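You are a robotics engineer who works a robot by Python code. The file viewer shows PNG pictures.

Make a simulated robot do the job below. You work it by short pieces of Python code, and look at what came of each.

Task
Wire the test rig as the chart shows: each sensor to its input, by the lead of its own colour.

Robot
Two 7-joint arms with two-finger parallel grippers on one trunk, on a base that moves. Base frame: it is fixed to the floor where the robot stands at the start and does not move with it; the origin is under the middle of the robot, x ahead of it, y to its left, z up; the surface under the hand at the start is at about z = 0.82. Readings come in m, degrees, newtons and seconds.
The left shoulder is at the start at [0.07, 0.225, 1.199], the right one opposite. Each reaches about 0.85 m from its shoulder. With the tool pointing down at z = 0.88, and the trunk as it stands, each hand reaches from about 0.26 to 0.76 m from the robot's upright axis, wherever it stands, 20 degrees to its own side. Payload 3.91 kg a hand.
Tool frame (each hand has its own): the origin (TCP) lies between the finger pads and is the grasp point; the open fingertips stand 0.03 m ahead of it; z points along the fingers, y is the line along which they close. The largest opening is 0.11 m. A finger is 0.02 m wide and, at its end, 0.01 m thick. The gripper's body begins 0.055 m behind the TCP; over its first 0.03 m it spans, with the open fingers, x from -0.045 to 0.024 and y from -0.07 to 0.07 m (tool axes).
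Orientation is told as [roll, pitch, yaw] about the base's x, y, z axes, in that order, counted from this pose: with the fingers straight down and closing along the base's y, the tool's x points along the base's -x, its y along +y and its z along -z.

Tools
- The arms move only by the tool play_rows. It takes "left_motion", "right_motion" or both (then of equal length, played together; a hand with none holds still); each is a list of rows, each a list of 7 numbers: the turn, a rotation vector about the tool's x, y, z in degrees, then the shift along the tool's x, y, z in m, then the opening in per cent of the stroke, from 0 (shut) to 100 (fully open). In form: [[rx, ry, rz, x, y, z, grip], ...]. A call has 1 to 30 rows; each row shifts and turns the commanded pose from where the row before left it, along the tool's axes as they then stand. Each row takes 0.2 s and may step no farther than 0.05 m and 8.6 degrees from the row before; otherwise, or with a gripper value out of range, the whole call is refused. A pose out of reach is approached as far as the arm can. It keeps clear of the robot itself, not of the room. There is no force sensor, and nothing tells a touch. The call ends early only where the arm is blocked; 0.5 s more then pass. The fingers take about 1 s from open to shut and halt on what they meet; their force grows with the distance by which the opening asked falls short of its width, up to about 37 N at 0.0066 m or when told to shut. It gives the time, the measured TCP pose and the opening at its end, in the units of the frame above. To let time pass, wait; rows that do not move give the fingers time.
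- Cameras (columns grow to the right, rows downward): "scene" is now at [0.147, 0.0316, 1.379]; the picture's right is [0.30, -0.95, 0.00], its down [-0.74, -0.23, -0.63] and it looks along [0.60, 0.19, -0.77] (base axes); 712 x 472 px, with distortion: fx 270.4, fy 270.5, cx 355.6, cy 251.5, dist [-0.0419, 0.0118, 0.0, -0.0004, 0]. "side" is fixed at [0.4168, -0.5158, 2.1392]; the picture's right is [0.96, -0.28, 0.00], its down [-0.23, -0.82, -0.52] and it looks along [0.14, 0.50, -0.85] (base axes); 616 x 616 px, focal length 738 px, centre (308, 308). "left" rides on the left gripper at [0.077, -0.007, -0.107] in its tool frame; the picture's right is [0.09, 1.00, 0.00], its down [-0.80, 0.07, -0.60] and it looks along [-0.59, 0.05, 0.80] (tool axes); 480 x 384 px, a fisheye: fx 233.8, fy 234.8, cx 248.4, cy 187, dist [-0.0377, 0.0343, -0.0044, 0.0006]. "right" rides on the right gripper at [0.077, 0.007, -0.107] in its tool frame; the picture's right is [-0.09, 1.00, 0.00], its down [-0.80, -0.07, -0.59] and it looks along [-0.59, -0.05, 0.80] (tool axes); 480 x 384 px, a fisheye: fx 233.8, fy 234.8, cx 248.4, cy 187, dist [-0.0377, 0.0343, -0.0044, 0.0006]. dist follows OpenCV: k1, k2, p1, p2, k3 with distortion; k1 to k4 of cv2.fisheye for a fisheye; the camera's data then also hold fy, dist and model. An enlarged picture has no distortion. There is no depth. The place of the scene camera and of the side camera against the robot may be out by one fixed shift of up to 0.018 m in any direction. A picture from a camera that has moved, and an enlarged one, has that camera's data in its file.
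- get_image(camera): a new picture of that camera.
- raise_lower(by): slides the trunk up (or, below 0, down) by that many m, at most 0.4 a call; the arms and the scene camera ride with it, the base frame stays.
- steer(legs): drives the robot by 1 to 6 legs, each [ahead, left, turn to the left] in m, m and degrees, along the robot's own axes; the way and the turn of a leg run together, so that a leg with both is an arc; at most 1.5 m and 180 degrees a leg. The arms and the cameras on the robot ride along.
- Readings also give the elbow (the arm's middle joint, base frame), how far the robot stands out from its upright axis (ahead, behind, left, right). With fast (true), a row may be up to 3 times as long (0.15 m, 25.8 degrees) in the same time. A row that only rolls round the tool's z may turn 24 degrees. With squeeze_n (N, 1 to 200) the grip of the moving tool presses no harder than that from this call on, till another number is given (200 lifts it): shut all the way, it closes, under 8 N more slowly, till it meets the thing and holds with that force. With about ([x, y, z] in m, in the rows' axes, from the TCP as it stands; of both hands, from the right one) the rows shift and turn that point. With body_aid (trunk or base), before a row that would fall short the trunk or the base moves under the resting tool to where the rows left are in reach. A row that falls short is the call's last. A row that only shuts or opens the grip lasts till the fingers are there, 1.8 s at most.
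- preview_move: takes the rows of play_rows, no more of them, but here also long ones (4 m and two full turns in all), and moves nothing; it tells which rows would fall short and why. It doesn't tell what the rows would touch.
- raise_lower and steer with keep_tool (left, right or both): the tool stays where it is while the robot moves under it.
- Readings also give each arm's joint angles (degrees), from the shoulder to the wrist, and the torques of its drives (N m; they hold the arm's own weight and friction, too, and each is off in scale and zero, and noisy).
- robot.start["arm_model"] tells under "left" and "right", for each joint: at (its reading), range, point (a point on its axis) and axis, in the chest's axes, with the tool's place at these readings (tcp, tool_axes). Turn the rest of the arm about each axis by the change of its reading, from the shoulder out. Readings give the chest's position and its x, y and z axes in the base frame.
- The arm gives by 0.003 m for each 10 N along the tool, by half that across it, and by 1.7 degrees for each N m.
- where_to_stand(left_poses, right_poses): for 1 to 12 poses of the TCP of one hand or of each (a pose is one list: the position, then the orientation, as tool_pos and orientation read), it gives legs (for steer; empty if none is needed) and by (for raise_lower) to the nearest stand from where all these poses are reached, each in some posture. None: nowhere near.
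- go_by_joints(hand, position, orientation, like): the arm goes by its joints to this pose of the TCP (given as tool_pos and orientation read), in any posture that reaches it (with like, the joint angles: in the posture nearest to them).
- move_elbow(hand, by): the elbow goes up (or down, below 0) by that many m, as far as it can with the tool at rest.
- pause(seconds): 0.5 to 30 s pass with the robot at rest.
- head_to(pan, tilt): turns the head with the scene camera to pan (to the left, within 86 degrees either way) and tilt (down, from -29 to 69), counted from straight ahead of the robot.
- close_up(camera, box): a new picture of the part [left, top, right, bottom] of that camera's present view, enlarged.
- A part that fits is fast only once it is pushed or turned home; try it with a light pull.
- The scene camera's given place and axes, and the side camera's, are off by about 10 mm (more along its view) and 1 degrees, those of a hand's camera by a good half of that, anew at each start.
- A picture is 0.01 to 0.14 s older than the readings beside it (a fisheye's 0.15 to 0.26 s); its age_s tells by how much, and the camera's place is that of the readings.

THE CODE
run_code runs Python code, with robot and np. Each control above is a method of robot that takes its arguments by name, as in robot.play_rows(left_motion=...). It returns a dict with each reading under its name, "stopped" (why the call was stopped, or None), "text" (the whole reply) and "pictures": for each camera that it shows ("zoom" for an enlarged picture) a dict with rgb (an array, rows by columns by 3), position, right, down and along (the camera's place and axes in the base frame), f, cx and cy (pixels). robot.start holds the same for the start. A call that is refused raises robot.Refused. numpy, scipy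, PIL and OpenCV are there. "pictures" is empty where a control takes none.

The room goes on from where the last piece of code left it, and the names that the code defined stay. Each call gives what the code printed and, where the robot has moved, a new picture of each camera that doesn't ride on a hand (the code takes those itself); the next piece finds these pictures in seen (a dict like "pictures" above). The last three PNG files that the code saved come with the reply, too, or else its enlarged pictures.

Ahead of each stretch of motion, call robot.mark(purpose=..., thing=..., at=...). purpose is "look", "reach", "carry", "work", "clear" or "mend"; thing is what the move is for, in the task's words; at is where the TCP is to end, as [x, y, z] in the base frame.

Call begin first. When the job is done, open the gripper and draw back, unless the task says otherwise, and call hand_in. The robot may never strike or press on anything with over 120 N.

Request:
begin()

```text
The code runs in /workdir/runs/start0.
t: 0.0
left_tool_pos: [0.3212, 0.4004, 1.2045]
left_orientation: [-0.1, 0.2, 0.1]
left_grip_width: 0.11
left_joint angles: [16.9, 144.4, 0.7, 114.9, -83.8, 56.1, 109.8]
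left_joint torques: [4.86, 7.27, 4.76, -4.53, -0.01, -0.02, 0.04]
left_elbow: [0.0176, 0.3986, 1.4388]
right_tool_pos: [0.4424, 0.0376, 1.2353]
right_orientation: [-0.1, 0.0, 0.2]
right_grip_width: 0.11
right_joint angles: [150.0, -5.1, -118.1, 73.3, -83.7, 65.9, 155.8]
right_joint torques: [11.79, 6.19, 2.61, -6.43, 0.0, 0.02, 0.02]
right_elbow: [0.2277, -0.1804, 1.4493]
trunk travel left (down, up): [-0.694, 0.246]
robot x, y, heading: [-0.0019, 0.0029, 0.2]
stands out: [0.491, 0.265, 0.476, 0.283]
chest position: [0.0032, 0.002, 1.1981]
chest axes: [[1.0, 0.0, -0.0028], [0.0, 1.0, -0.0019], [0.0028, 0.0019, 1.0]]
head pan, tilt: [17.4, 50.5]
at 0 s; pictures: scene, side
```

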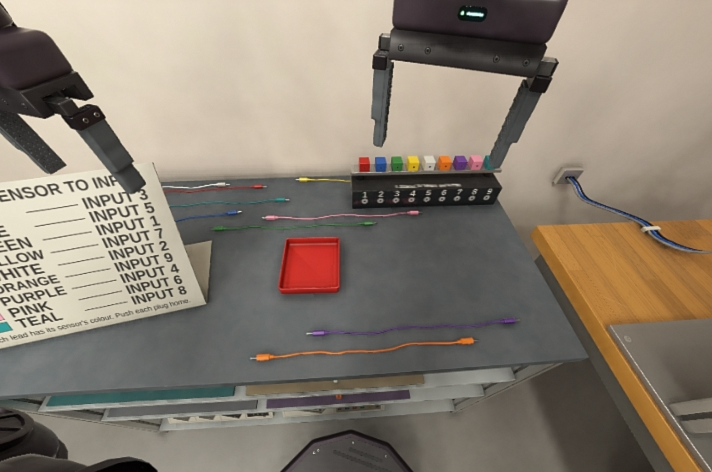

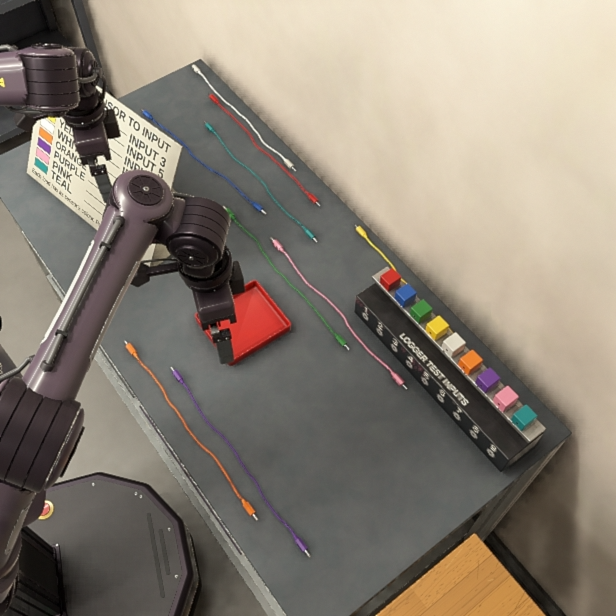

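```python
import numpy as np, cv2
from PIL import Image
print(robot.start.keys())
print(robot.start['arm_model'])
for k,v in robot.start['pictures'].items():
    print(k,{a:b for a,b in v.items() if a!='rgb'})
def sv(p,name):
    Image.fromarray(p['rgb'] if isinstance(p,dict) else p).save(name)
r=robot.close_up(camera='scene',box=[340,140,510,225]); z1=r['pictures']['zoom']; sv(z1,'a.png'); print({a:b for a,b in z1.items() if a!='rgb'}, z1['rgb'].shape)
r=robot.close_up(camera='scene',box=[0,150,220,350]); z2=r['pictures']['zoom']; sv(z2,'b.png')
r=robot.close_up(camera='side',box=[345,255,565,475]); z3=r['pictures']['zoom']; sv(z3,'c.png')
```

```text
dict_keys(['stopped', 'text', 't', 'left_tool_pos', 'left_orientation', 'left_grip_width', 'left_joint angles', 'left_joint torques', 'left_elbow', 'right_tool_pos', 'right_orientation', 'right_grip_width', 'right_joint angles', 'right_joint torques', 'right_elbow', 'trunk travel left (down, up)', 'robot x, y, heading', 'stands out', 'chest position', 'chest axes', 'head pan, tilt', 'pictures', 'arm_model'])
{'left': {'at': [16.91, 144.42, 0.66, 114.91, -83.85, 56.15, 109.84], 'range': [[-66.0, 170.0], [-23.0, 147.0], [-147.0, 147.0], [2.0, 144.0], [-84.0, 84.0], [-115.0, 115.0], [-172.0, 172.0]], 'point': [[0.0666, 0.1528, 0.0007], [0.0666, 0.2228, 0.0008], [0.0451, 0.275, 0.0709], [0.0141, 0.3967, 0.2404], [0.293, 0.3349, 0.2411], [0.3143, 0.3936, 0.1995], [0.3146, 0.3937, 0.1445]], 'axis': [[0.0, -1.0, -0.0019], [0.9559, -0.0005, 0.2936], [0.2388, -0.5804, -0.7785], [0.1817, 0.8143, -0.5513], [-0.1852, -0.5223, -0.8324], [-0.9407, 0.3392, -0.0035], [-0.0045, -0.0021, 1.0]], 'slides': [False, False, False, False, False, False, False], 'tcp': [0.3152, 0.394, 0.0095], 'tool_axes': [[-1.0, -0.0003, -0.0045], [-0.0003, 1.0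, 0.0021], [0.0045, 0.0021, -1.0]]}, 'right': {'at': [150.01, -5.08, -118.15, 73.31, -83.74, 65.91, 155.79], 'range': [[-66.0, 170.0], [-23.0, 147.0], [-147.0, 147.0], [2.0, 144.0], [-84.0, 84.0], [-115.0, 115.0], [-172.0, 172.0]], 'point': [[0.0666, -0.1572, 0.0001], [0.0666, -0.2272, 0.0], [0.1112, -0.2194, 0.0777], [0.2227, -0.1836, 0.2532], [0.3717, 0.0601, 0.2602], [0.4343, 0.0322, 0.2298], [0.4346, 0.0324, 0.1748]], 'axis': [[0.0, -1.0, -0.0019], [0.8675, 0.0009, -0.4974], [0.4954, 0.087, 0.8643], [-0.7857, 0.4691, 0.4032], [0.3681, -0.1691, 0.9143], [0.4084, 0.9128, 0.0044], [0.0048, 0.0027, -1.0]], 'slides': [False, False, False, False, False, False, False], 'tcp': [0.4352, 0.0327, 0.0398], 'tool_axes': [[-1.0, -0.0019, -0.0048], [-0.0019, 1.0, 0.0027], [0.0048, 0.0027, -1.0]]}}
scene {'position': array([0.147 , 0.0316, 1.379 ]), 'right': array([ 2.984e-01, -9.544e-01,  9.000e-04]), 'down': array([-0.7383, -0.2314, -0.6336]), 'along': array([ 0.6049,  0.1884, -0.7737]), 'f': 270.4, 'cx': 355.6, 'cy': 251.5, 'fy': 270.5, 'dist': array([-0.0419,  0.0118,  0.    , -0.0004,  0.    ]), 'model': 'radial', 'age_s': 0.043}
right {'position': array([0.3645, 0.0454, 1.3427]), 'right': array([ 0.0847,  0.9964, -0.0011]), 'down': array([ 0.8017, -0.0675,  0.5938]), 'along': array([ 0.5916, -0.0512, -0.8045]), 'f': 233.8, 'cx': 248.4, 'cy': 187.0, 'fy': 234.8, 'dist': array([-0.0377,  0.0343, -0.0044,  0.0006]), 'model': 'fisheye', 'age_s': 0.158}
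left {'position': array([0.2442, 0.3917, 1.3098]), 'right': array([-0.0885,  0.9961, -0.0023]), 'down': array([0.8017, 0.0726, 0.5933]), 'along': array([ 0.5911,  0.0506, -0.805 ]), 'f': 233.8, 'cx': 248.4, 'cy': 187.0, 'fy': 234.8, 'dist': array([-0.0377,  0.0343, -0.0044,  0.0006]), 'model': 'fisheye', 'age_s': 0.215}
side {'position': array([ 0.4168, -0.5158,  2.1392]), 'right': array([ 0.9613, -0.2755,  0.    ]), 'down': array([-0.235 , -0.8199, -0.522 ]), 'along': array([ 0.1438,  0.5018, -0.8529]), 'f': 738.3, 'cx': 308.0, 'cy': 308.0, 'age_s': 0.055}
{'position': array([0.147 , 0.0316, 1.379 ]), 'right': array([ 2.984e-01, -9.544e-01,  9.000e-04]), 'down': array([-0.7383, -0.2314, -0.6336]), 'along': array([ 0.6049,  0.1884, -0.7737]), 'f': 1111.7, 'cx': 64.4, 'cy': 525.4, 'age_s': 0.043} (475, 712, 3)
at 0 s; pictures: a.png, b.png, c.png
```

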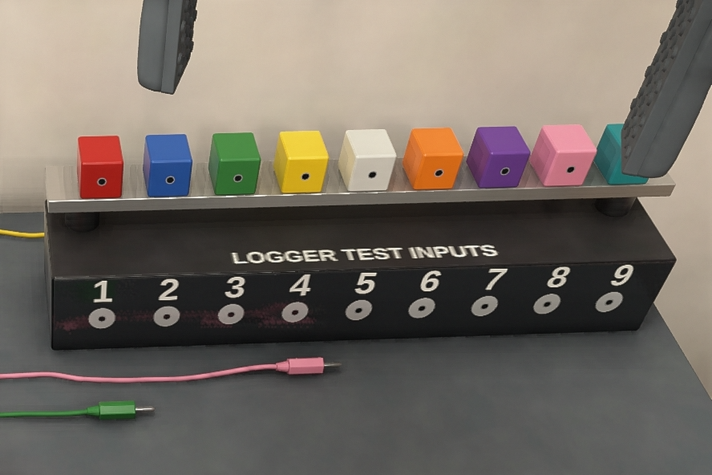

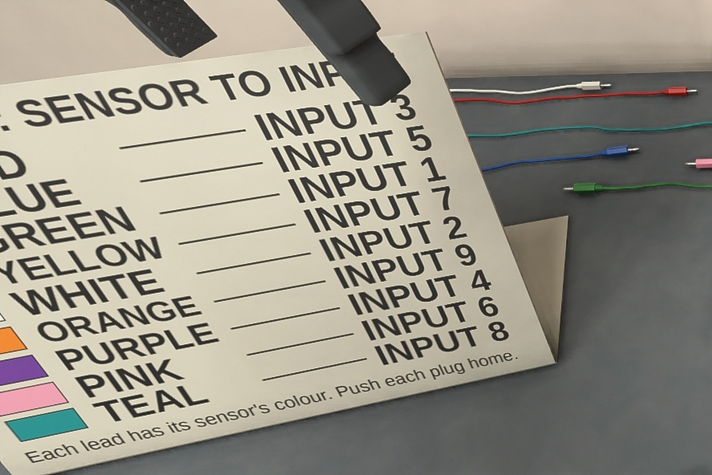

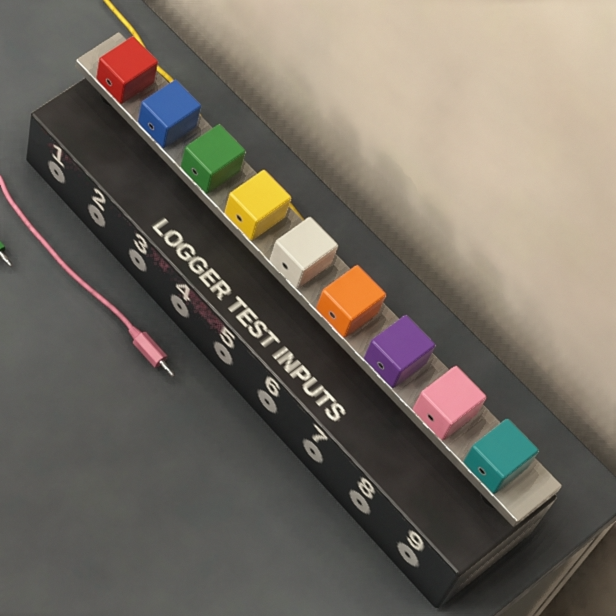

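```python
L0=robot.get_image(camera='left')['pictures']['left']; R0=robot.get_image(camera='right')['pictures']['right']
sv(cv2.resize(L0['rgb'],None,fx=2,fy=2,interpolation=cv2.INTER_CUBIC),'a.png'); sv(cv2.resize(R0['rgb'],None,fx=2,fy=2,interpolation=cv2.INTER_CUBIC),'b.png')
r=robot.close_up(camera='side',box=[10,50,330,270]); z3=r['pictures']['zoom']; sv(z3,'c.png')
```

```text
at 0 s; pictures: a.png, b.png, c.png
```

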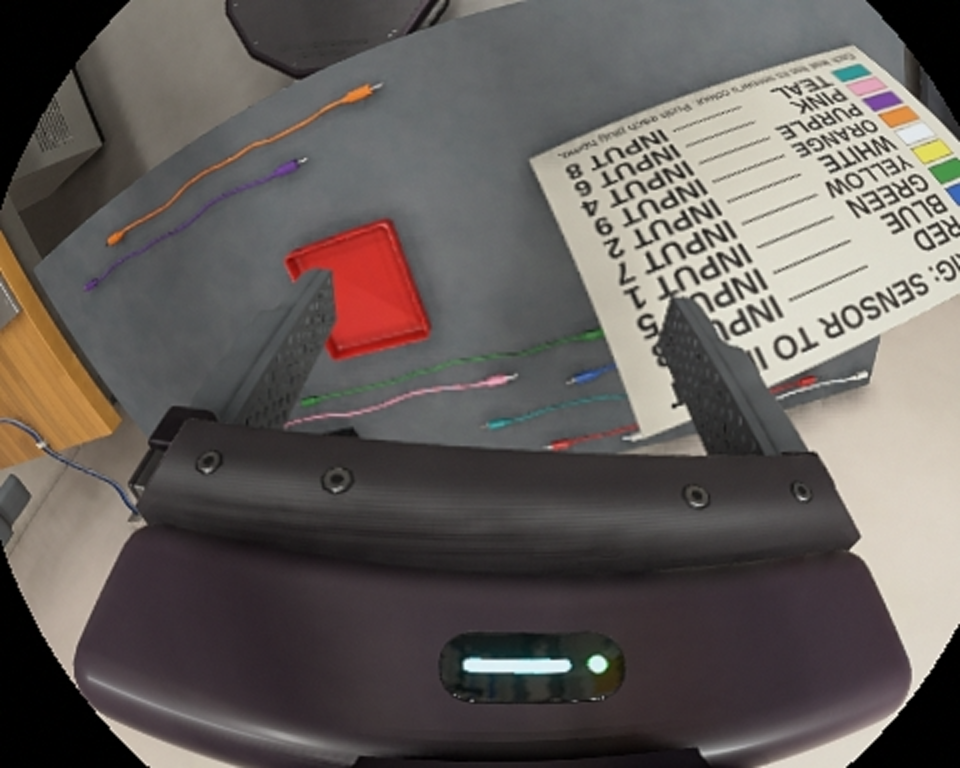

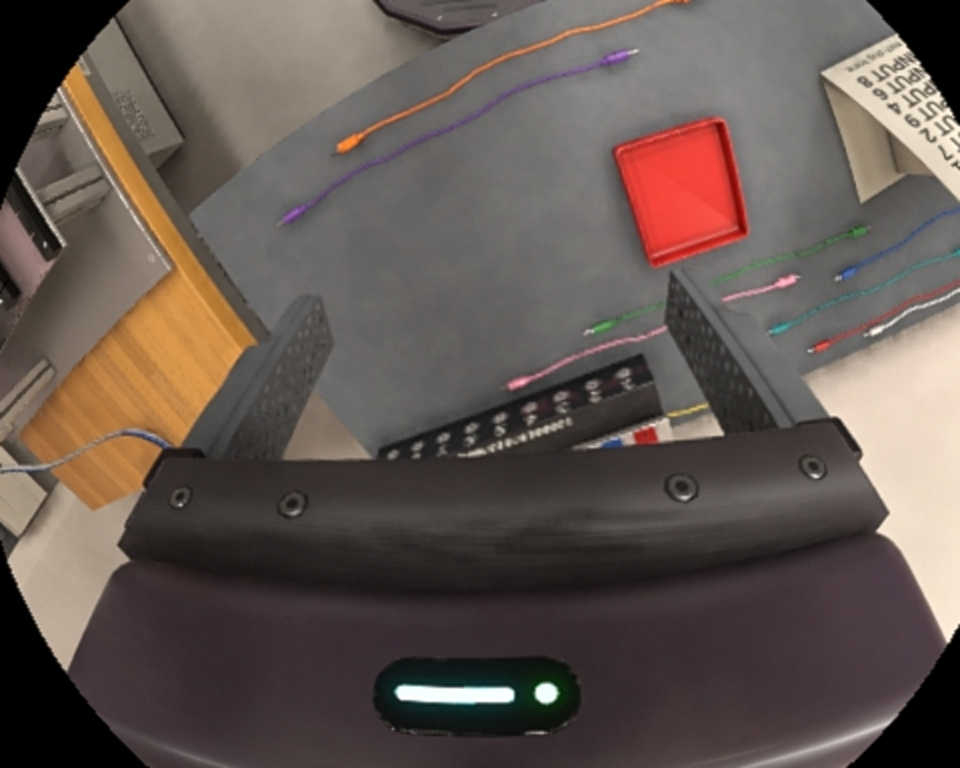

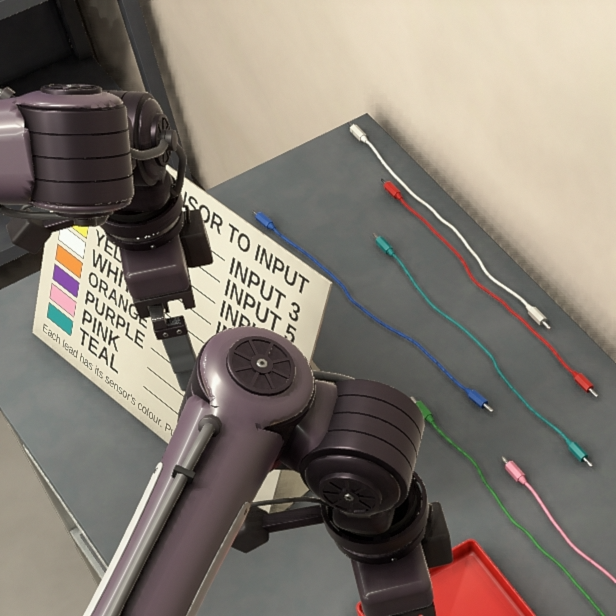

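```python
from scipy.spatial.transform import Rotation as Rot
from scipy.optimize import least_squares
np.set_printoptions(precision=4,suppress=True,linewidth=160)
def camR(p): return np.array([p['right'],p['down'],p['along']],float)
def ray(p,uv):
    uv=np.array(uv,float).reshape(-1,1,2)
    K=np.array([[p['f'],0,p['cx']],[0,p.get('fy',p['f']),p['cy']],[0,0,1.]])
    m=p.get('model')
    if m=='fisheye': n=cv2.fisheye.undistortPoints(uv,K,np.array(p['dist'],float))
    elif m=='radial': n=cv2.undistortPointsIter(uv,K,np.array(p['dist'],float),None,None,(cv2.TERM_CRITERIA_COUNT,50,0))
    else: n=cv2.undistortPoints(uv,K,None)
    n=n.reshape(-1,2); d=np.c_[n,np.ones(len(n))]@camR(p)
    d/=np.linalg.norm(d,axis=1)[:,None]
    return d[0] if len(d)==1 else d
def proj(p,X):
    X=np.atleast_2d(np.array(X,float)); c=(X-p['position'])@camR(p).T
    m=p.get('model'); fy=p.get('fy',p['f'])
    if m=='fisheye':
        r=np.hypot(c[:,0],c[:,1]); th=np.arctan2(r,c[:,2]); k=p['dist']
        td=th*(1+k[0]*th**2+k[1]*th**4+k[2]*th**6+k[3]*th**8)
        x=c[:,0]*td/np.maximum(r,1e-12); y=c[:,1]*td/np.maximum(r,1e-12)
    else:
        x=c[:,0]/c[:,2]; y=c[:,1]/c[:,2]
        if m=='radial':
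            k=p['dist']; r2=x*x+y*y; s=1+k[0]*r2+k[1]*r2**2+k[4]*r2**3
            x,y=x*s+2*k[2]*x*y+k[3]*(r2+2*x*x), y*s+k[2]*(r2+2*y*y)+2*k[3]*x*y
    o=np.c_[x*p['f']+p['cx'],y*fy+p['cy']]
    return o[0] if len(o)==1 else o
def onz(p,uv,z):
    d=np.atleast_2d(ray(p,uv)); o=p['position']+d*((z-p['position'][2])/d[:,2])[:,None]
    return o[0] if len(o)==1 else o
def tri(*obs):
    A=np.zeros((3,3)); b=np.zeros(3)
    for p,uv in obs:
        d=ray(p,uv); M=np.eye(3)-np.outer(d,d); A+=M; b+=M@p['position']
    X=np.linalg.solve(A,b)
    e=[np.linalg.norm(np.cross(ray(p,uv),X-p['position'])) for p,uv in obs]
    return X,np.array(e)
R00=np.diag([-1.,1,-1])
def ori2R(o): return Rot.from_euler('xyz',o,degrees=True).as_matrix()@R00
def R2ori(R): return Rot.from_matrix(R@R00.T).as_euler('xyz',degrees=True)
def zoom(cam,box): return robot.close_up(camera=cam,box=[float(b) for b in box])['pictures']['zoom']
zS=zoom('scene',[340,140,510,225]); zD=zoom('side',[345,255,565,475])
sS=[(102,181.5),(170,179.5),(238,178),(305.5,176),(372.5,174.5),(439,173),(505,171),(570.5,169.5)]
sD=[(108.5,81.5),(151,126),(194.5,171),(239.5,217.5),(285,265.5),(332.5,315),(380.5,365.5),(430.5,417.5),(481.5,470.5)]
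iS=[(101.5,318),(166.5,316),(231,314),(295,312),(359,310),(422,308),(485,306),(547.5,304),(609.5,302)]
iD=[(57,171),(97,214),(138,258.5),(180.5,304.5),(223.5,351.5),(267.5,400.5),(313,450),(360,501),(408,553.5)]
for a,b in zip(sS,sD): print('s',*tri((zS,a),(zD,b)))
for a,b in zip(iS,iD): print('i',*tri((zS,a),(zD,b)))
S0=robot.start['pictures']['scene']; D0=robot.start['pictures']['side']
for n,a,b in [('tab far right',(484,176),(571,432)),('orangeL',(251,359),(126,341)),('orangeR',(479,340),(257,520)),('purpleL',(306,334),(171,366)),('purpleR',(520,320),(309,556)),('pinkR',(422,212),(407,389)),('greenR',(377,223),(350,350))]:
    print(n,*tri((S0,a),(D0,b)))
```

```text
s [0.7736 0.199  0.9484] [0.0022 0.0022]
s [0.7895 0.1564 0.9485] [0.002 0.002]
s [0.8054 0.1139 0.9486] [0.0013 0.0013]
s [0.8213 0.0714 0.9489] [0.0009 0.0009]
s [0.8367 0.0289 0.9491] [0.0005 0.0005]
s [ 0.8526 -0.0135  0.9489] [0.0001 0.0001]
s [ 0.8679 -0.0556  0.9494] [0.0001 0.0001]
s [ 0.8838 -0.0977  0.9492] [0.0005 0.0005]
i [0.7385 0.1872 0.8626] [0.0018 0.0018]
i [0.7542 0.1444 0.8632] [0.0011 0.0011]
i [0.7699 0.1016 0.8637] [0.0005 0.0005]
i [0.7859 0.059  0.8638] [0.0002 0.0002]
i [0.8012 0.0163 0.8645] [0.0003 0.0003]
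i [ 0.8167 -0.0262  0.8647] [0.0004 0.0004]
i [ 0.8322 -0.0685  0.8651] [0.0008 0.0008]
i [ 0.848  -0.1108  0.8652] [0.0011 0.0011]
i [ 0.8636 -0.1529  0.8654] [0.0013 0.0013]
tab far right [ 1.0328 -0.1525  0.8336] [0.0065 0.0065]
orangeL [0.2568 0.3005 0.7937] [0.0021 0.0021]
orangeR [ 0.4262 -0.1479  0.8358] [0.0046 0.0046]
purpleL [0.337  0.2048 0.8156] [0.0027 0.0027]
purpleR [ 0.4971 -0.2327  0.8381] [0.0044 0.0044]
pinkR [0.7699 0.0206 0.8393] [0.001 0.001]
greenR [0.6914 0.1362 0.8331] [0.0015 0.0015]
at 0 s; pictures: 008_zoom.png, 009_zoom.png
```

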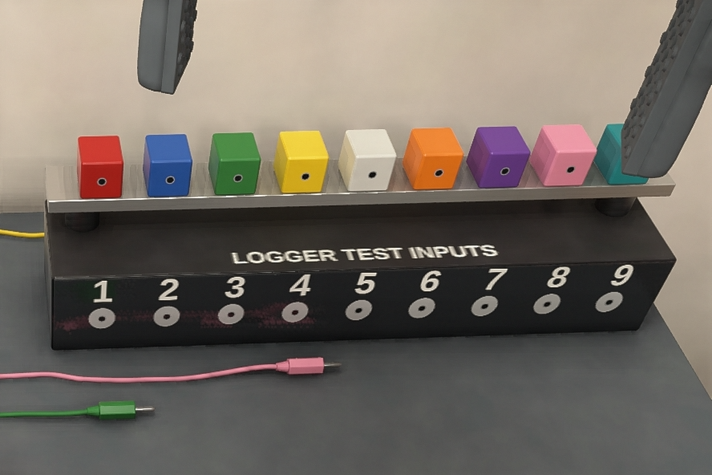

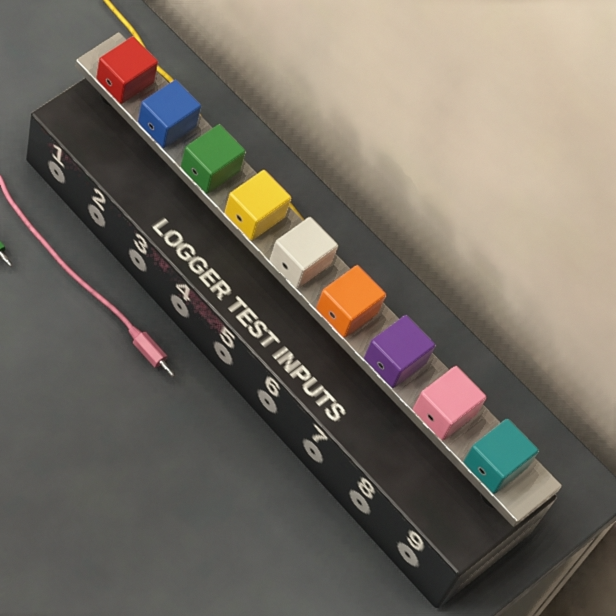

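```python
def tile(ims,ncol,size=None):
    ims=[i['rgb'] if isinstance(i,dict) else i for i in ims]
    h=max(i.shape[0] for i in ims); w=max(i.shape[1] for i in ims)
    nr=(len(ims)+ncol-1)//ncol
    o=np.zeros((h*nr,w*ncol,3),np.uint8)
    for k,i in enumerate(ims): o[(k//ncol)*h:(k//ncol)*h+i.shape[0],(k%ncol)*w:(k%ncol)*w+i.shape[1]]=i
    return o
a=zoom('scene',[440,325,500,365]); b=zoom('scene',[240,338,300,378]); c=zoom('scene',[385,185,445,225]); d=zoom('scene',[415,150,475,190])
sv(tile([a,b,c,d],2),'a.png')
e=zoom('side',[225,485,275,535]); f=zoom('side',[375,355,425,405]); g=zoom('side',[455,425,515,485]); h=zoom('side',[460,360,520,420])
sv(tile([e,f,g,h],2),'b.png')
for z in (a,e): print({k:v for k,v in z.items() if k!='rgb'},z['rgb'].shape)
i=zoom('right',[230,165,350,235]); j=zoom('right',[130,55,210,119]); k=zoom('right',[300,120,380,184]);l=zoom('right',[120,130,200,194])
sv(tile([i,j,k,l],2),'c.png')
for z in (i,j): print({k:v for k,v in z.items() if k!='rgb'},z['rgb'].shape)
```

```text
{'position': array([0.147 , 0.0316, 1.379 ]), 'right': array([ 0.2984, -0.9544,  0.0009]), 'down': array([-0.7383, -0.2314, -0.6336]), 'along': array([ 0.6049,  0.1884, -0.7737]), 'f': 3091.2, 'cx': -970.8, 'cy': -846.0, 'age_s': 0.043} (475, 712, 3)
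{'position': array([ 0.4168, -0.5158,  2.1392]), 'right': array([ 0.9613, -0.2755,  0.    ]), 'down': array([-0.235 , -0.8199, -0.522 ]), 'along': array([ 0.1438,  0.5018, -0.8529]), 'f': 9096.3, 'cx': 1022.6, 'cy': -2180.6, 'age_s': 0.055} (616, 616, 3)
{'position': array([0.3645, 0.0454, 1.3427]), 'right': array([ 0.0847,  0.9964, -0.0011]), 'down': array([ 0.8017, -0.0675,  0.5938]), 'along': array([ 0.5916, -0.0512, -0.8045]), 'f': 863.8, 'cx': 69.2, 'cy': 187.0, 'age_s': 0.158} (480, 480, 3)
{'position': array([0.3645, 0.0454, 1.3427]), 'right': array([ 0.0847,  0.9964, -0.0011]), 'down': array([ 0.8017, -0.0675,  0.5938]), 'along': array([ 0.5916, -0.0512, -0.8045]), 'f': 1018.4, 'cx': 654.4, 'cy': 757.1, 'age_s': 0.158} (480, 480, 3)
at 0 s; pictures: a.png, b.png, c.png
```

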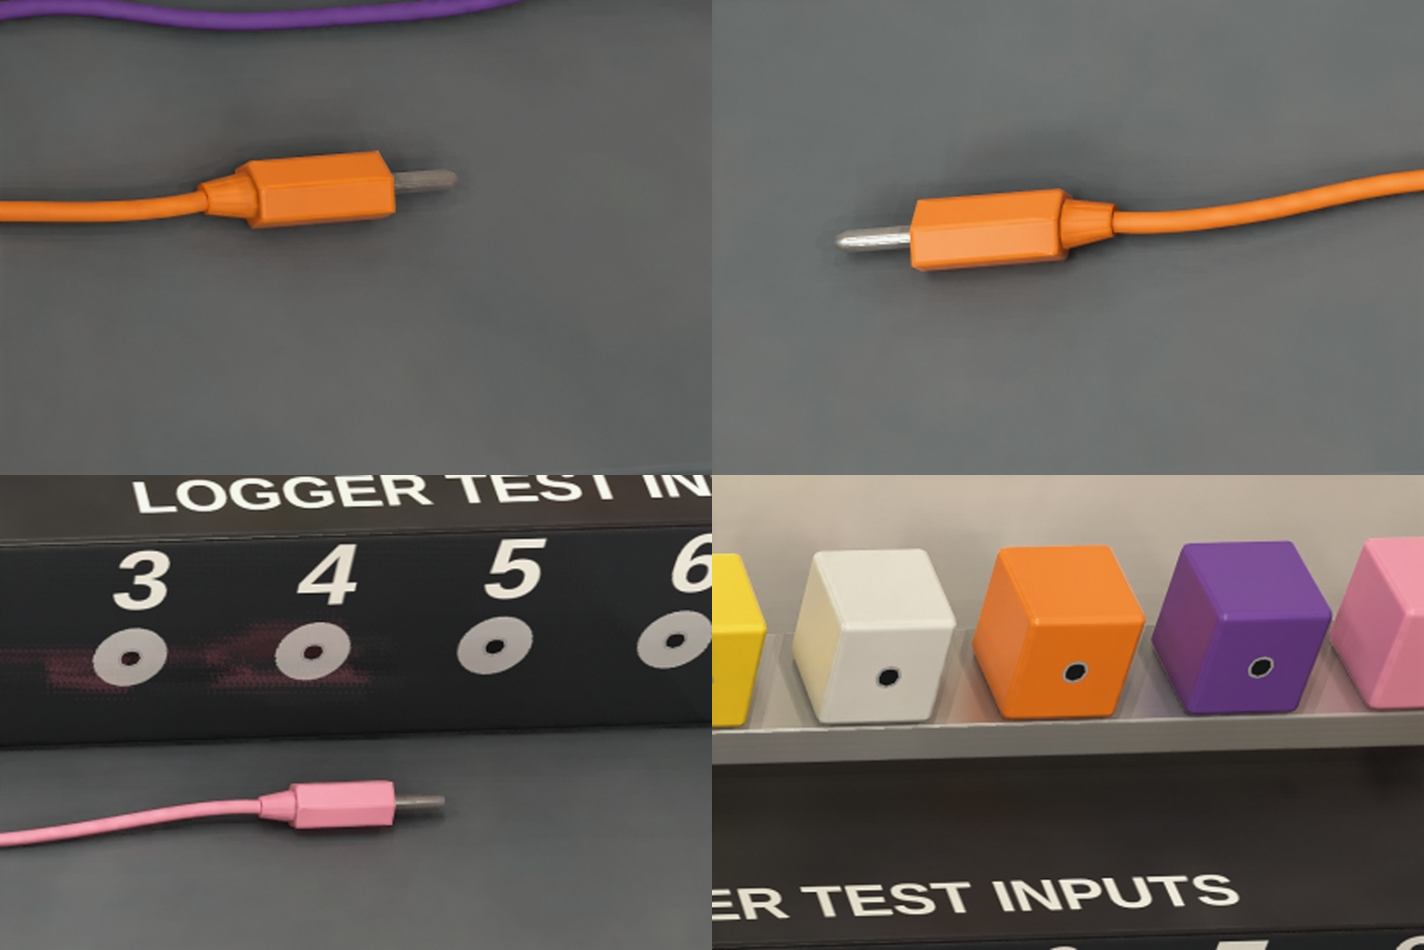

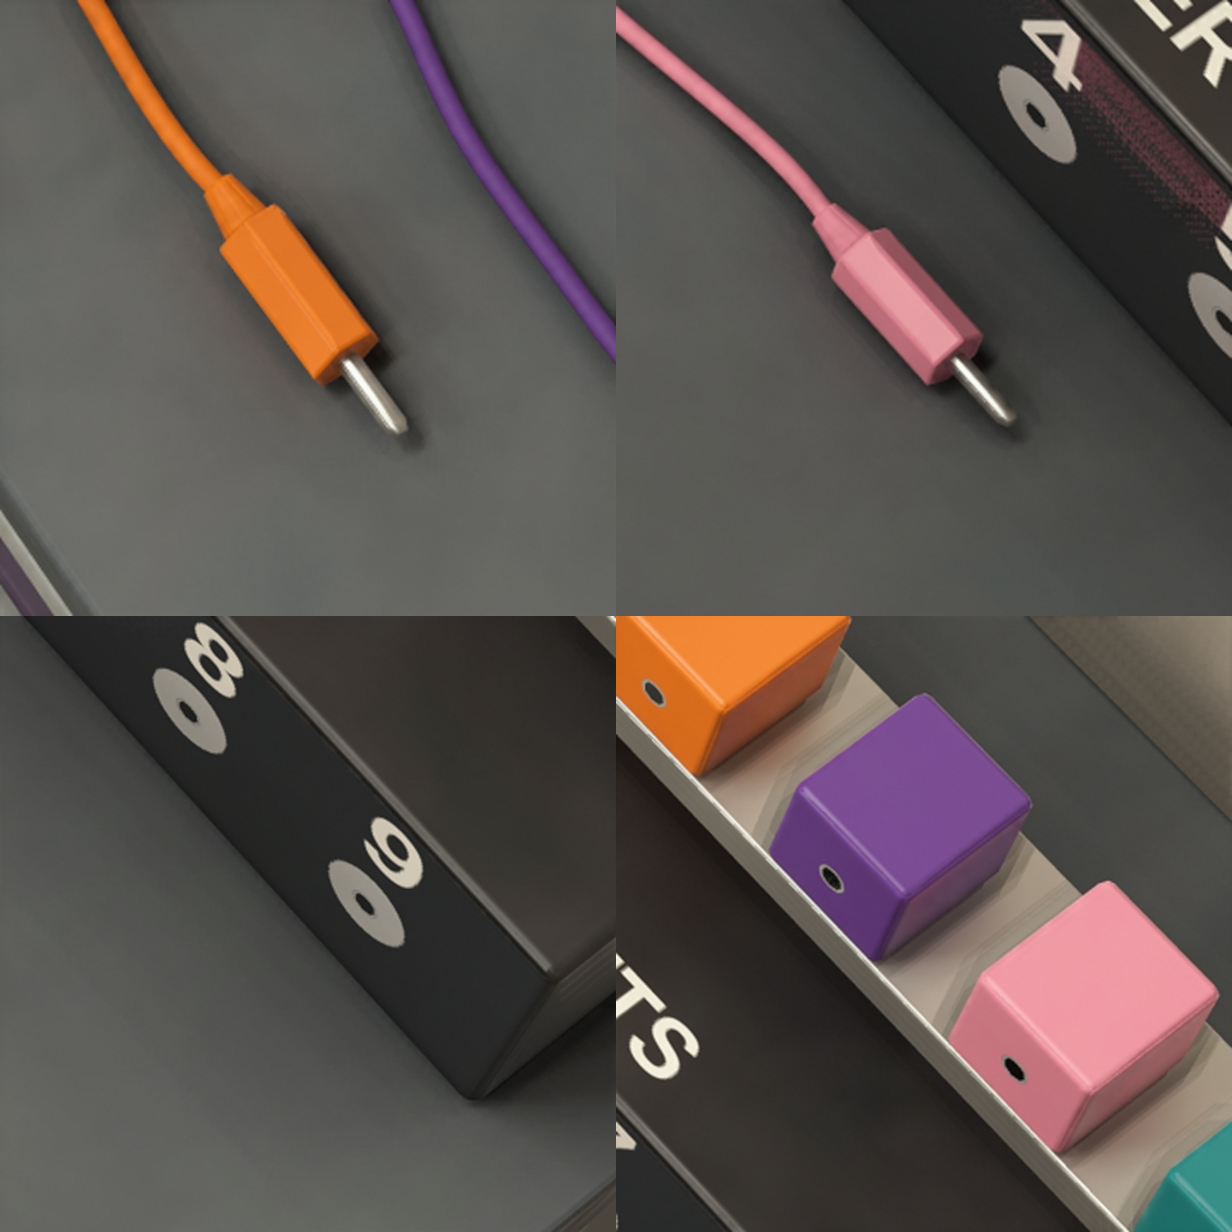

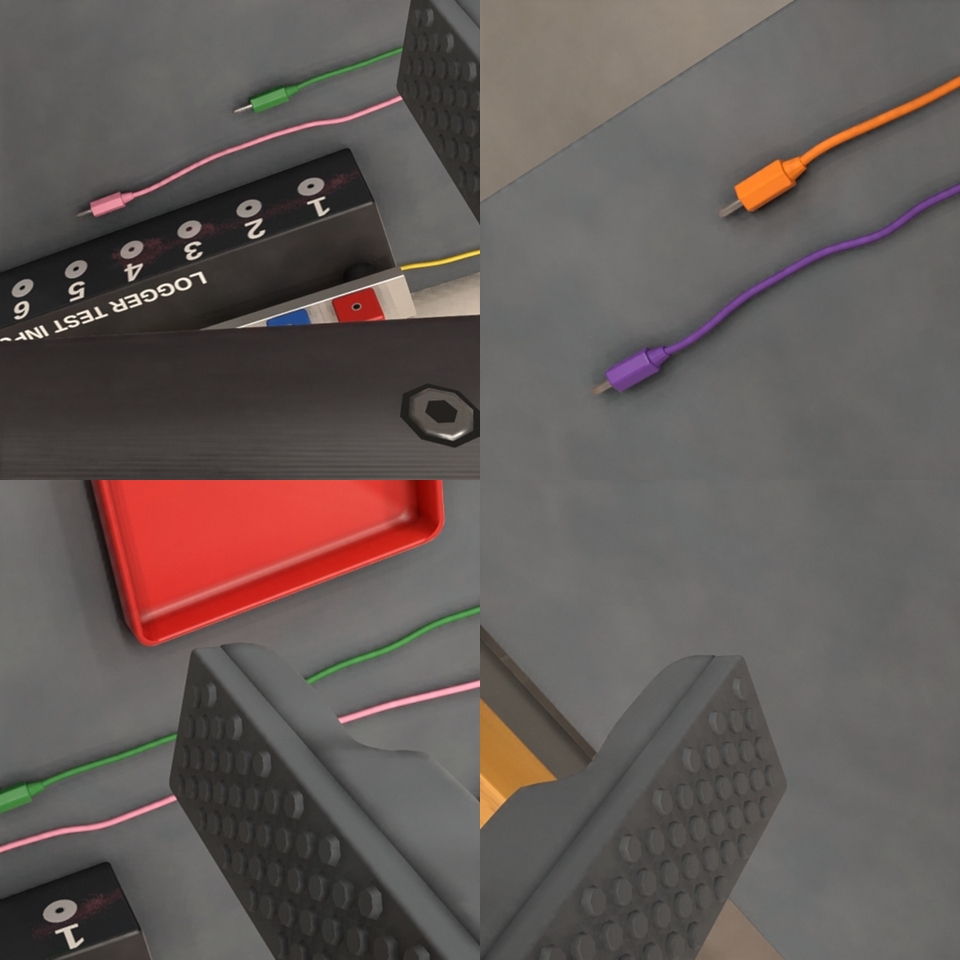

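```python
ang=np.radians(20.2); U=np.array([np.cos(ang),np.sin(ang),0]); V=np.array([-np.sin(ang),np.cos(ang),0]); Z=np.array([0,0,1.])
def W(u,v,z): return u*U+v*V+z*Z
def T(X): X=np.array(X); return np.stack([X@U,X@V,X@Z],-1)
def rect(p,O,ax,ay,w,h,res):
    # picture of plane: centre O, right ax, down ay, w x h metres
    nx=int(round(w/res)); ny=int(round(h/res))
    gx,gy=np.meshgrid((np.arange(nx)-(nx-1)/2)*res,(np.arange(ny)-(ny-1)/2)*res)
    P=O+gx.reshape(-1,1)*ax+gy.reshape(-1,1)*ay
    uv=proj(p,P).astype(np.float32); uv[(P-p['position'])@p['along']<0.01]=-10
    im=cv2.remap(p['rgb'],uv[:,0].reshape(ny,nx),uv[:,1].reshape(ny,nx),cv2.INTER_CUBIC)
    return im,(lambda x,y: O+(x-(nx-1)/2)*res*ax+(y-(ny-1)/2)*res*ay)
def ortho(p,u0,u1,v0,v1,z,res=0.0012,grid=0.1):
    im,f=rect(p,W((u0+u1)/2,(v0+v1)/2,z),-V,-U,v1-v0,u1-u0,res); im=im.copy()
    if grid:
        for u in np.arange(np.ceil(u0/grid)*grid,u1,grid):
            y=int((u1-u)/res); im[y,::6]=(255,255,0); cv2.putText(im,'%.2f'%u,(2,y-2),0,0.4,(255,255,0),1)
        for v in np.arange(np.ceil(v0/grid)*grid,v1,grid):
            x=min(int((v1-v)/res),im.shape[1]-1); im[::6,x]=(255,255,0); cv2.putText(im,'%.2f'%v,(x+2,12),0,0.4,(255,255,0),1)
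    return im
sv(ortho(D0,0.1,1.05,-0.75,0.95,0.828),'a.png'); sv(ortho(S0,0.1,1.05,-0.75,0.95,0.828),'b.png'); sv(ortho(R0,0.1,1.05,-0.75,0.95,0.828),'c.png')
```

```text
at 0 s; pictures: a.png, b.png, c.png
```

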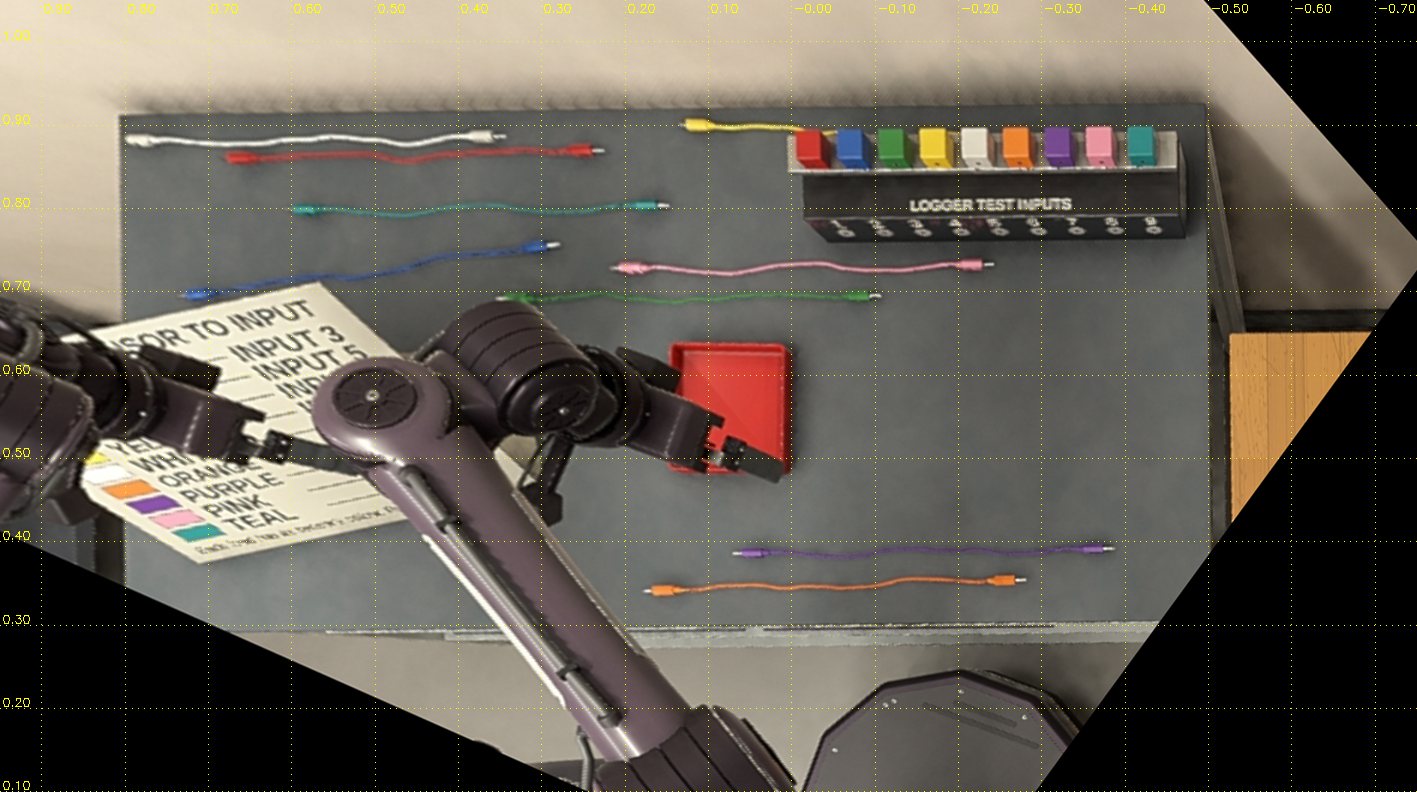

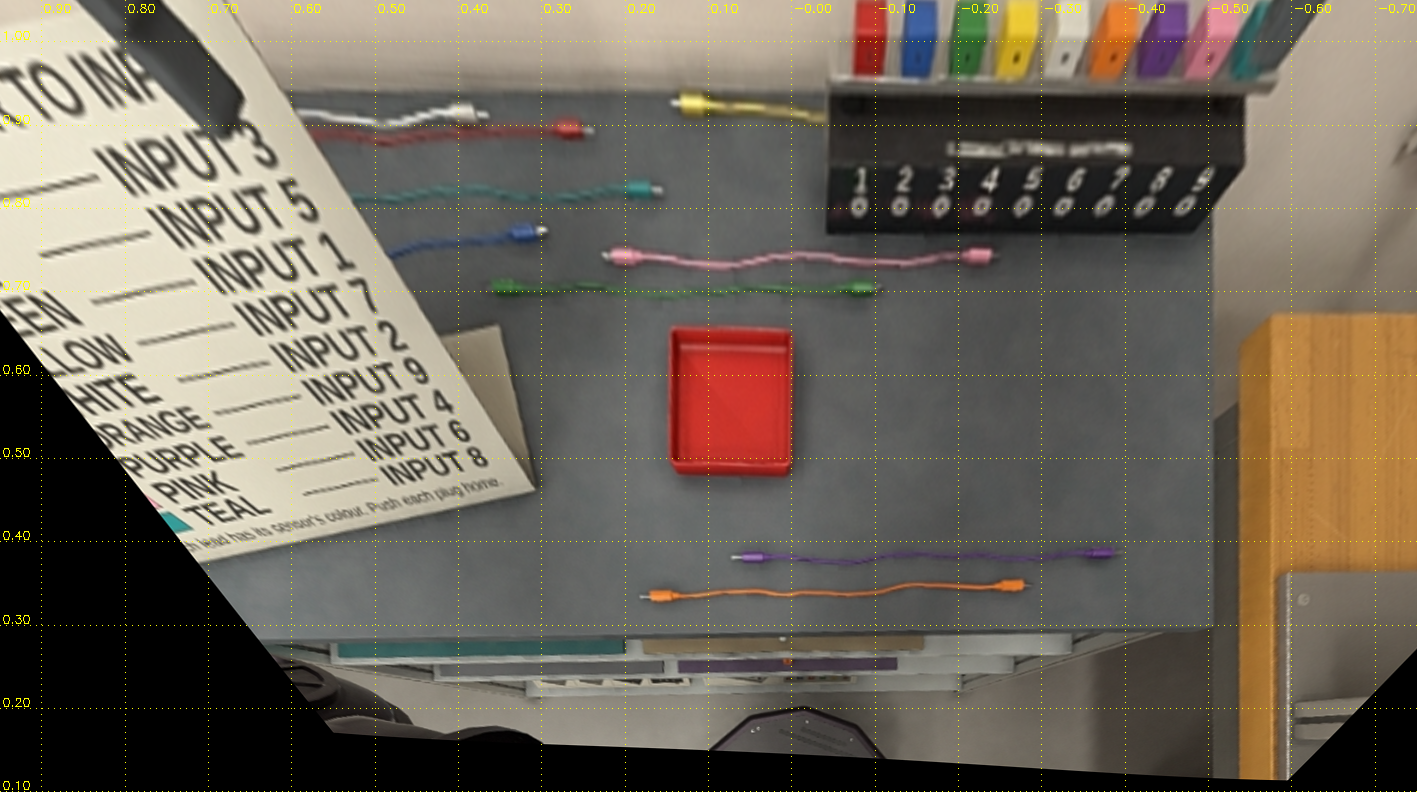

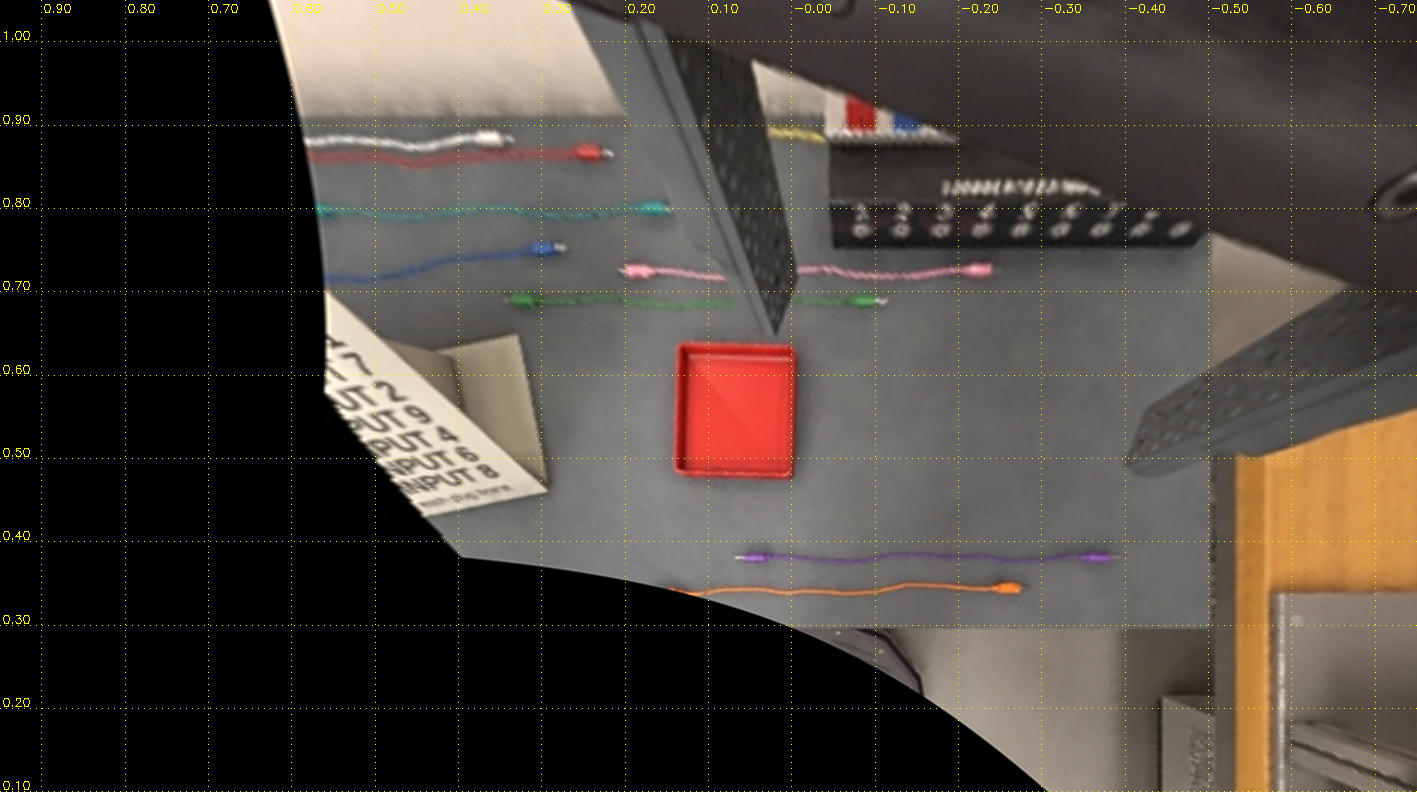

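```python
a=zoom('scene',[480,150,630,280]); b=zoom('side',[440,400,616,576]); c=zoom('side',[330,200,430,300]); d=zoom('left',[0,190,110,290])
sv(tile([a,b],2),'a.png'); sv(tile([c,d],2),'b.png')
wa,wb,wc,wd=a,b,c,d
e=zoom('side',[150,20,250,120]); f=zoom('scene',[270,160,370,200]); sv(tile([e,f],2),'c.png'); we,wf=e,f
for z in (a,b,c,d,e,f): print(z['rgb'].shape)
```

```text
(475, 712, 3)
(616, 616, 3)
(616, 616, 3)
(480, 480, 3)
(616, 616, 3)
(475, 712, 3)
at 0 s; pictures: a.png, b.png, c.png
```

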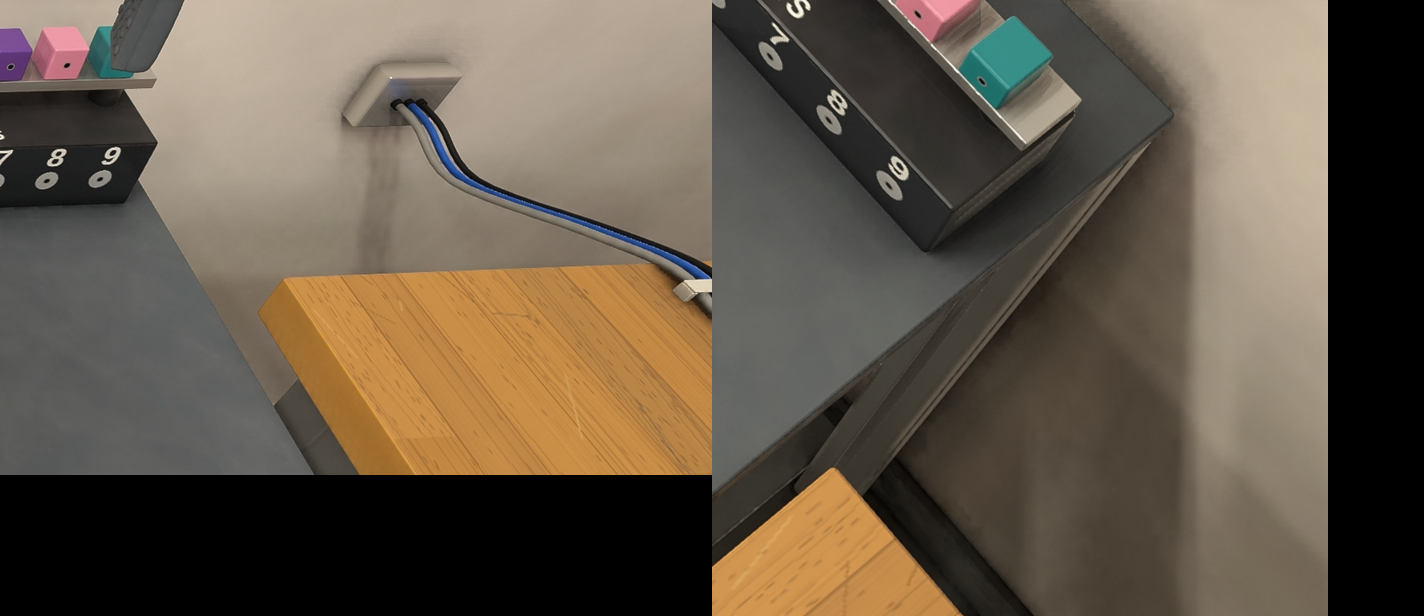

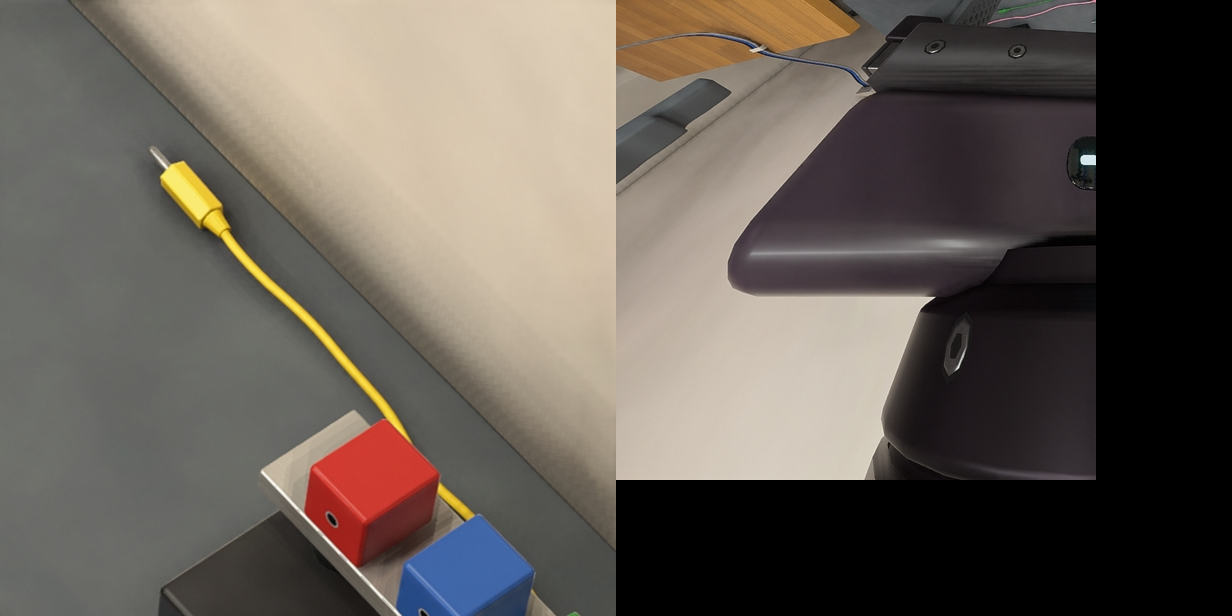

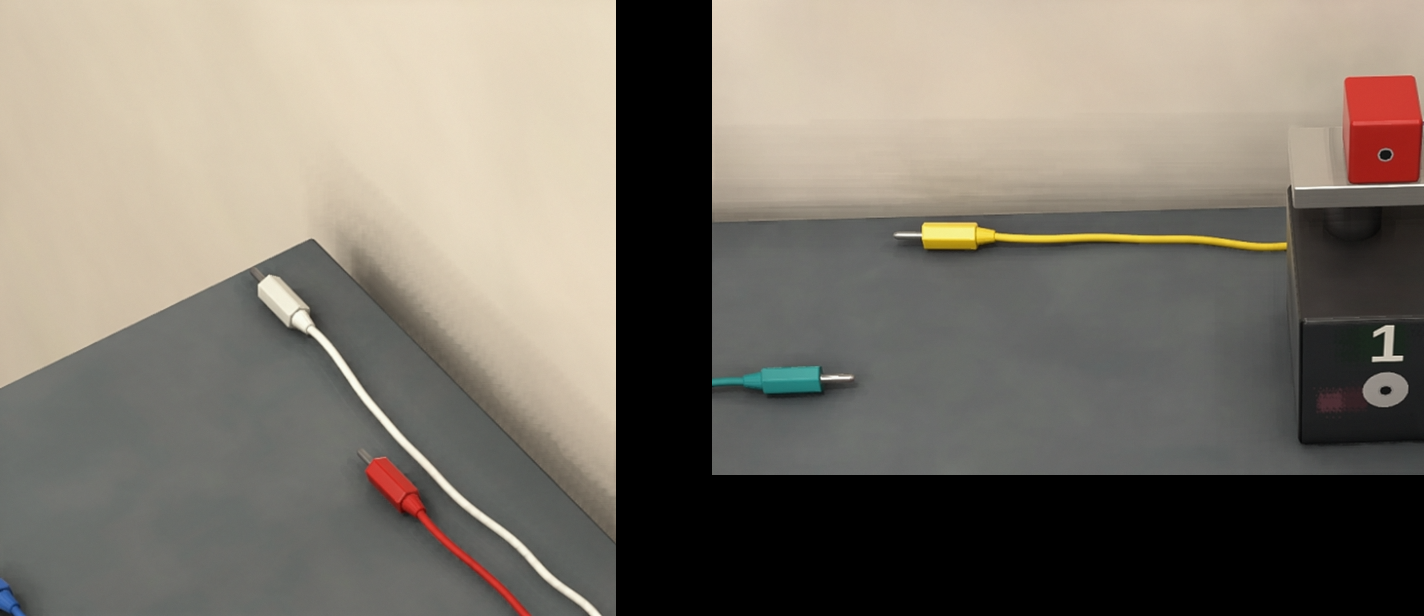

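```python
RIG=dict(o=np.array([0.8012,0.0163,0.8645]),a=ang,back=0.0375,up=0.085)   # input 5
def rigaxes(rig=None):
    rig=rig or RIG; a=rig['a']; return np.array([np.cos(a),np.sin(a),0]),np.array([-np.sin(a),np.cos(a),0])
def sock(name,rig=None):
    rig=rig or RIG; n,l=rigaxes(rig); k=int(name[1])
    P=rig['o']+l*0.045*(5-k)
    return P+n*rig['back']+Z*rig['up'] if name[0]=='S' else P
CAMS={}
def nowcam(cam):
    CAMS[cam]=robot.get_image(camera=cam)['pictures'][cam]; return CAMS[cam]
def lookat(cam,X,rad,p=None,minhalf=None):
    p=p or CAMS[cam]; H,Wd=p['rgb'].shape[:2]
    X=np.array(X); d=X-p['position']; e1=np.cross(d,p['down']); e1/=np.linalg.norm(e1); e2=np.cross(d,e1); e2/=np.linalg.norm(e2)
    q=proj(p,[X+rad*e1,X-rad*e1,X+rad*e2,X-rad*e2]); c=proj(p,X)
    h=max(np.abs(q-c).max(),minhalf or 10)
    box=[max(c[0]-h,0),max(c[1]-h,0),min(c[0]+h,Wd),min(c[1]+h,H)]
    if box[2]-box[0]<8 or box[3]-box[1]<8: return None
    return zoom(cam,box)
def find_sock(z,name,X=None,search=0.02,dbg=None):
    n,l=rigaxes(); X=sock(name) if X is None else X; res=0.00015
    im,f=rect(z,X,-l,-Z,2*search+0.02,2*search+0.02,res)
    g=cv2.GaussianBlur(im.astype(np.float32).max(2),(0,0),1.0)
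    yy,xx=np.mgrid[-70:71,-70:71]; r=np.hypot(xx,yy)*res
    if name[0]=='I':
        t=((r<0.0088)&(r>0.0025)).astype(np.float32); g=cv2.GaussianBlur(im.astype(np.float32).min(2),(0,0),1.0)
    else:
        t=(r>0.0025).astype(np.float32)[40:-40,40:-40]
    m=cv2.matchTemplate(g,t,cv2.TM_CCOEFF_NORMED); o=(t.shape[0]-1)//2
    yy,xx=np.mgrid[:m.shape[0],:m.shape[1]]; cc=(m.shape[0]-1)/2
    m[np.hypot(xx-cc,yy-cc)*res>search]=-1
    y,x=np.unravel_index(m.argmax(),m.shape); sc=m[y,x]
    if 0<y<m.shape[0]-1 and 0<x<m.shape[1]-1:
        dx=0.5*(m[y,x-1]-m[y,x+1])/(m[y,x-1]-2*sc+m[y,x+1]); dy=0.5*(m[y-1,x]-m[y+1,x])/(m[y-1,x]-2*sc+m[y+1,x])
    else: dx=dy=0
    x=x+dx+o; y=y+dy+o
    if dbg is not None:
        c=cv2.getRectSubPix(im,(160,160),(float(x),float(y))).copy()
        cv2.circle(c,(80,80),int(0.0088/res) if name[0]=='I' else int(0.0025/res),(0,255,0),1); cv2.putText(c,'%s %.2f'%(name,sc),(2,12),0,0.45,(0,255,255),1); dbg.append(c)
    return proj(z,f(x,y)),sc
dbg=[]; raw=[]
for cam in ('scene','side','right','left'): nowcam(cam)
for cam,names in (('scene',['I%d'%k for k in range(1,10)]+['S%d'%k for k in range(1,9)]),('side',['I%d'%k for k in range(1,10)]+['S%d'%k for k in range(1,10)]),('right',['I%d'%k for k in range(1,9)]+['S1'])):
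    for nme in names:
        z=lookat(cam,sock(nme),0.04)
        uv,sc=find_sock(z,nme,search=0.02 if cam=='right' else 0.008,dbg=dbg); raw.append((cam,nme,z,uv,sc))
sv(tile(dbg,9),'a.png')
```

```text
at 0 s; pictures: a.png
```

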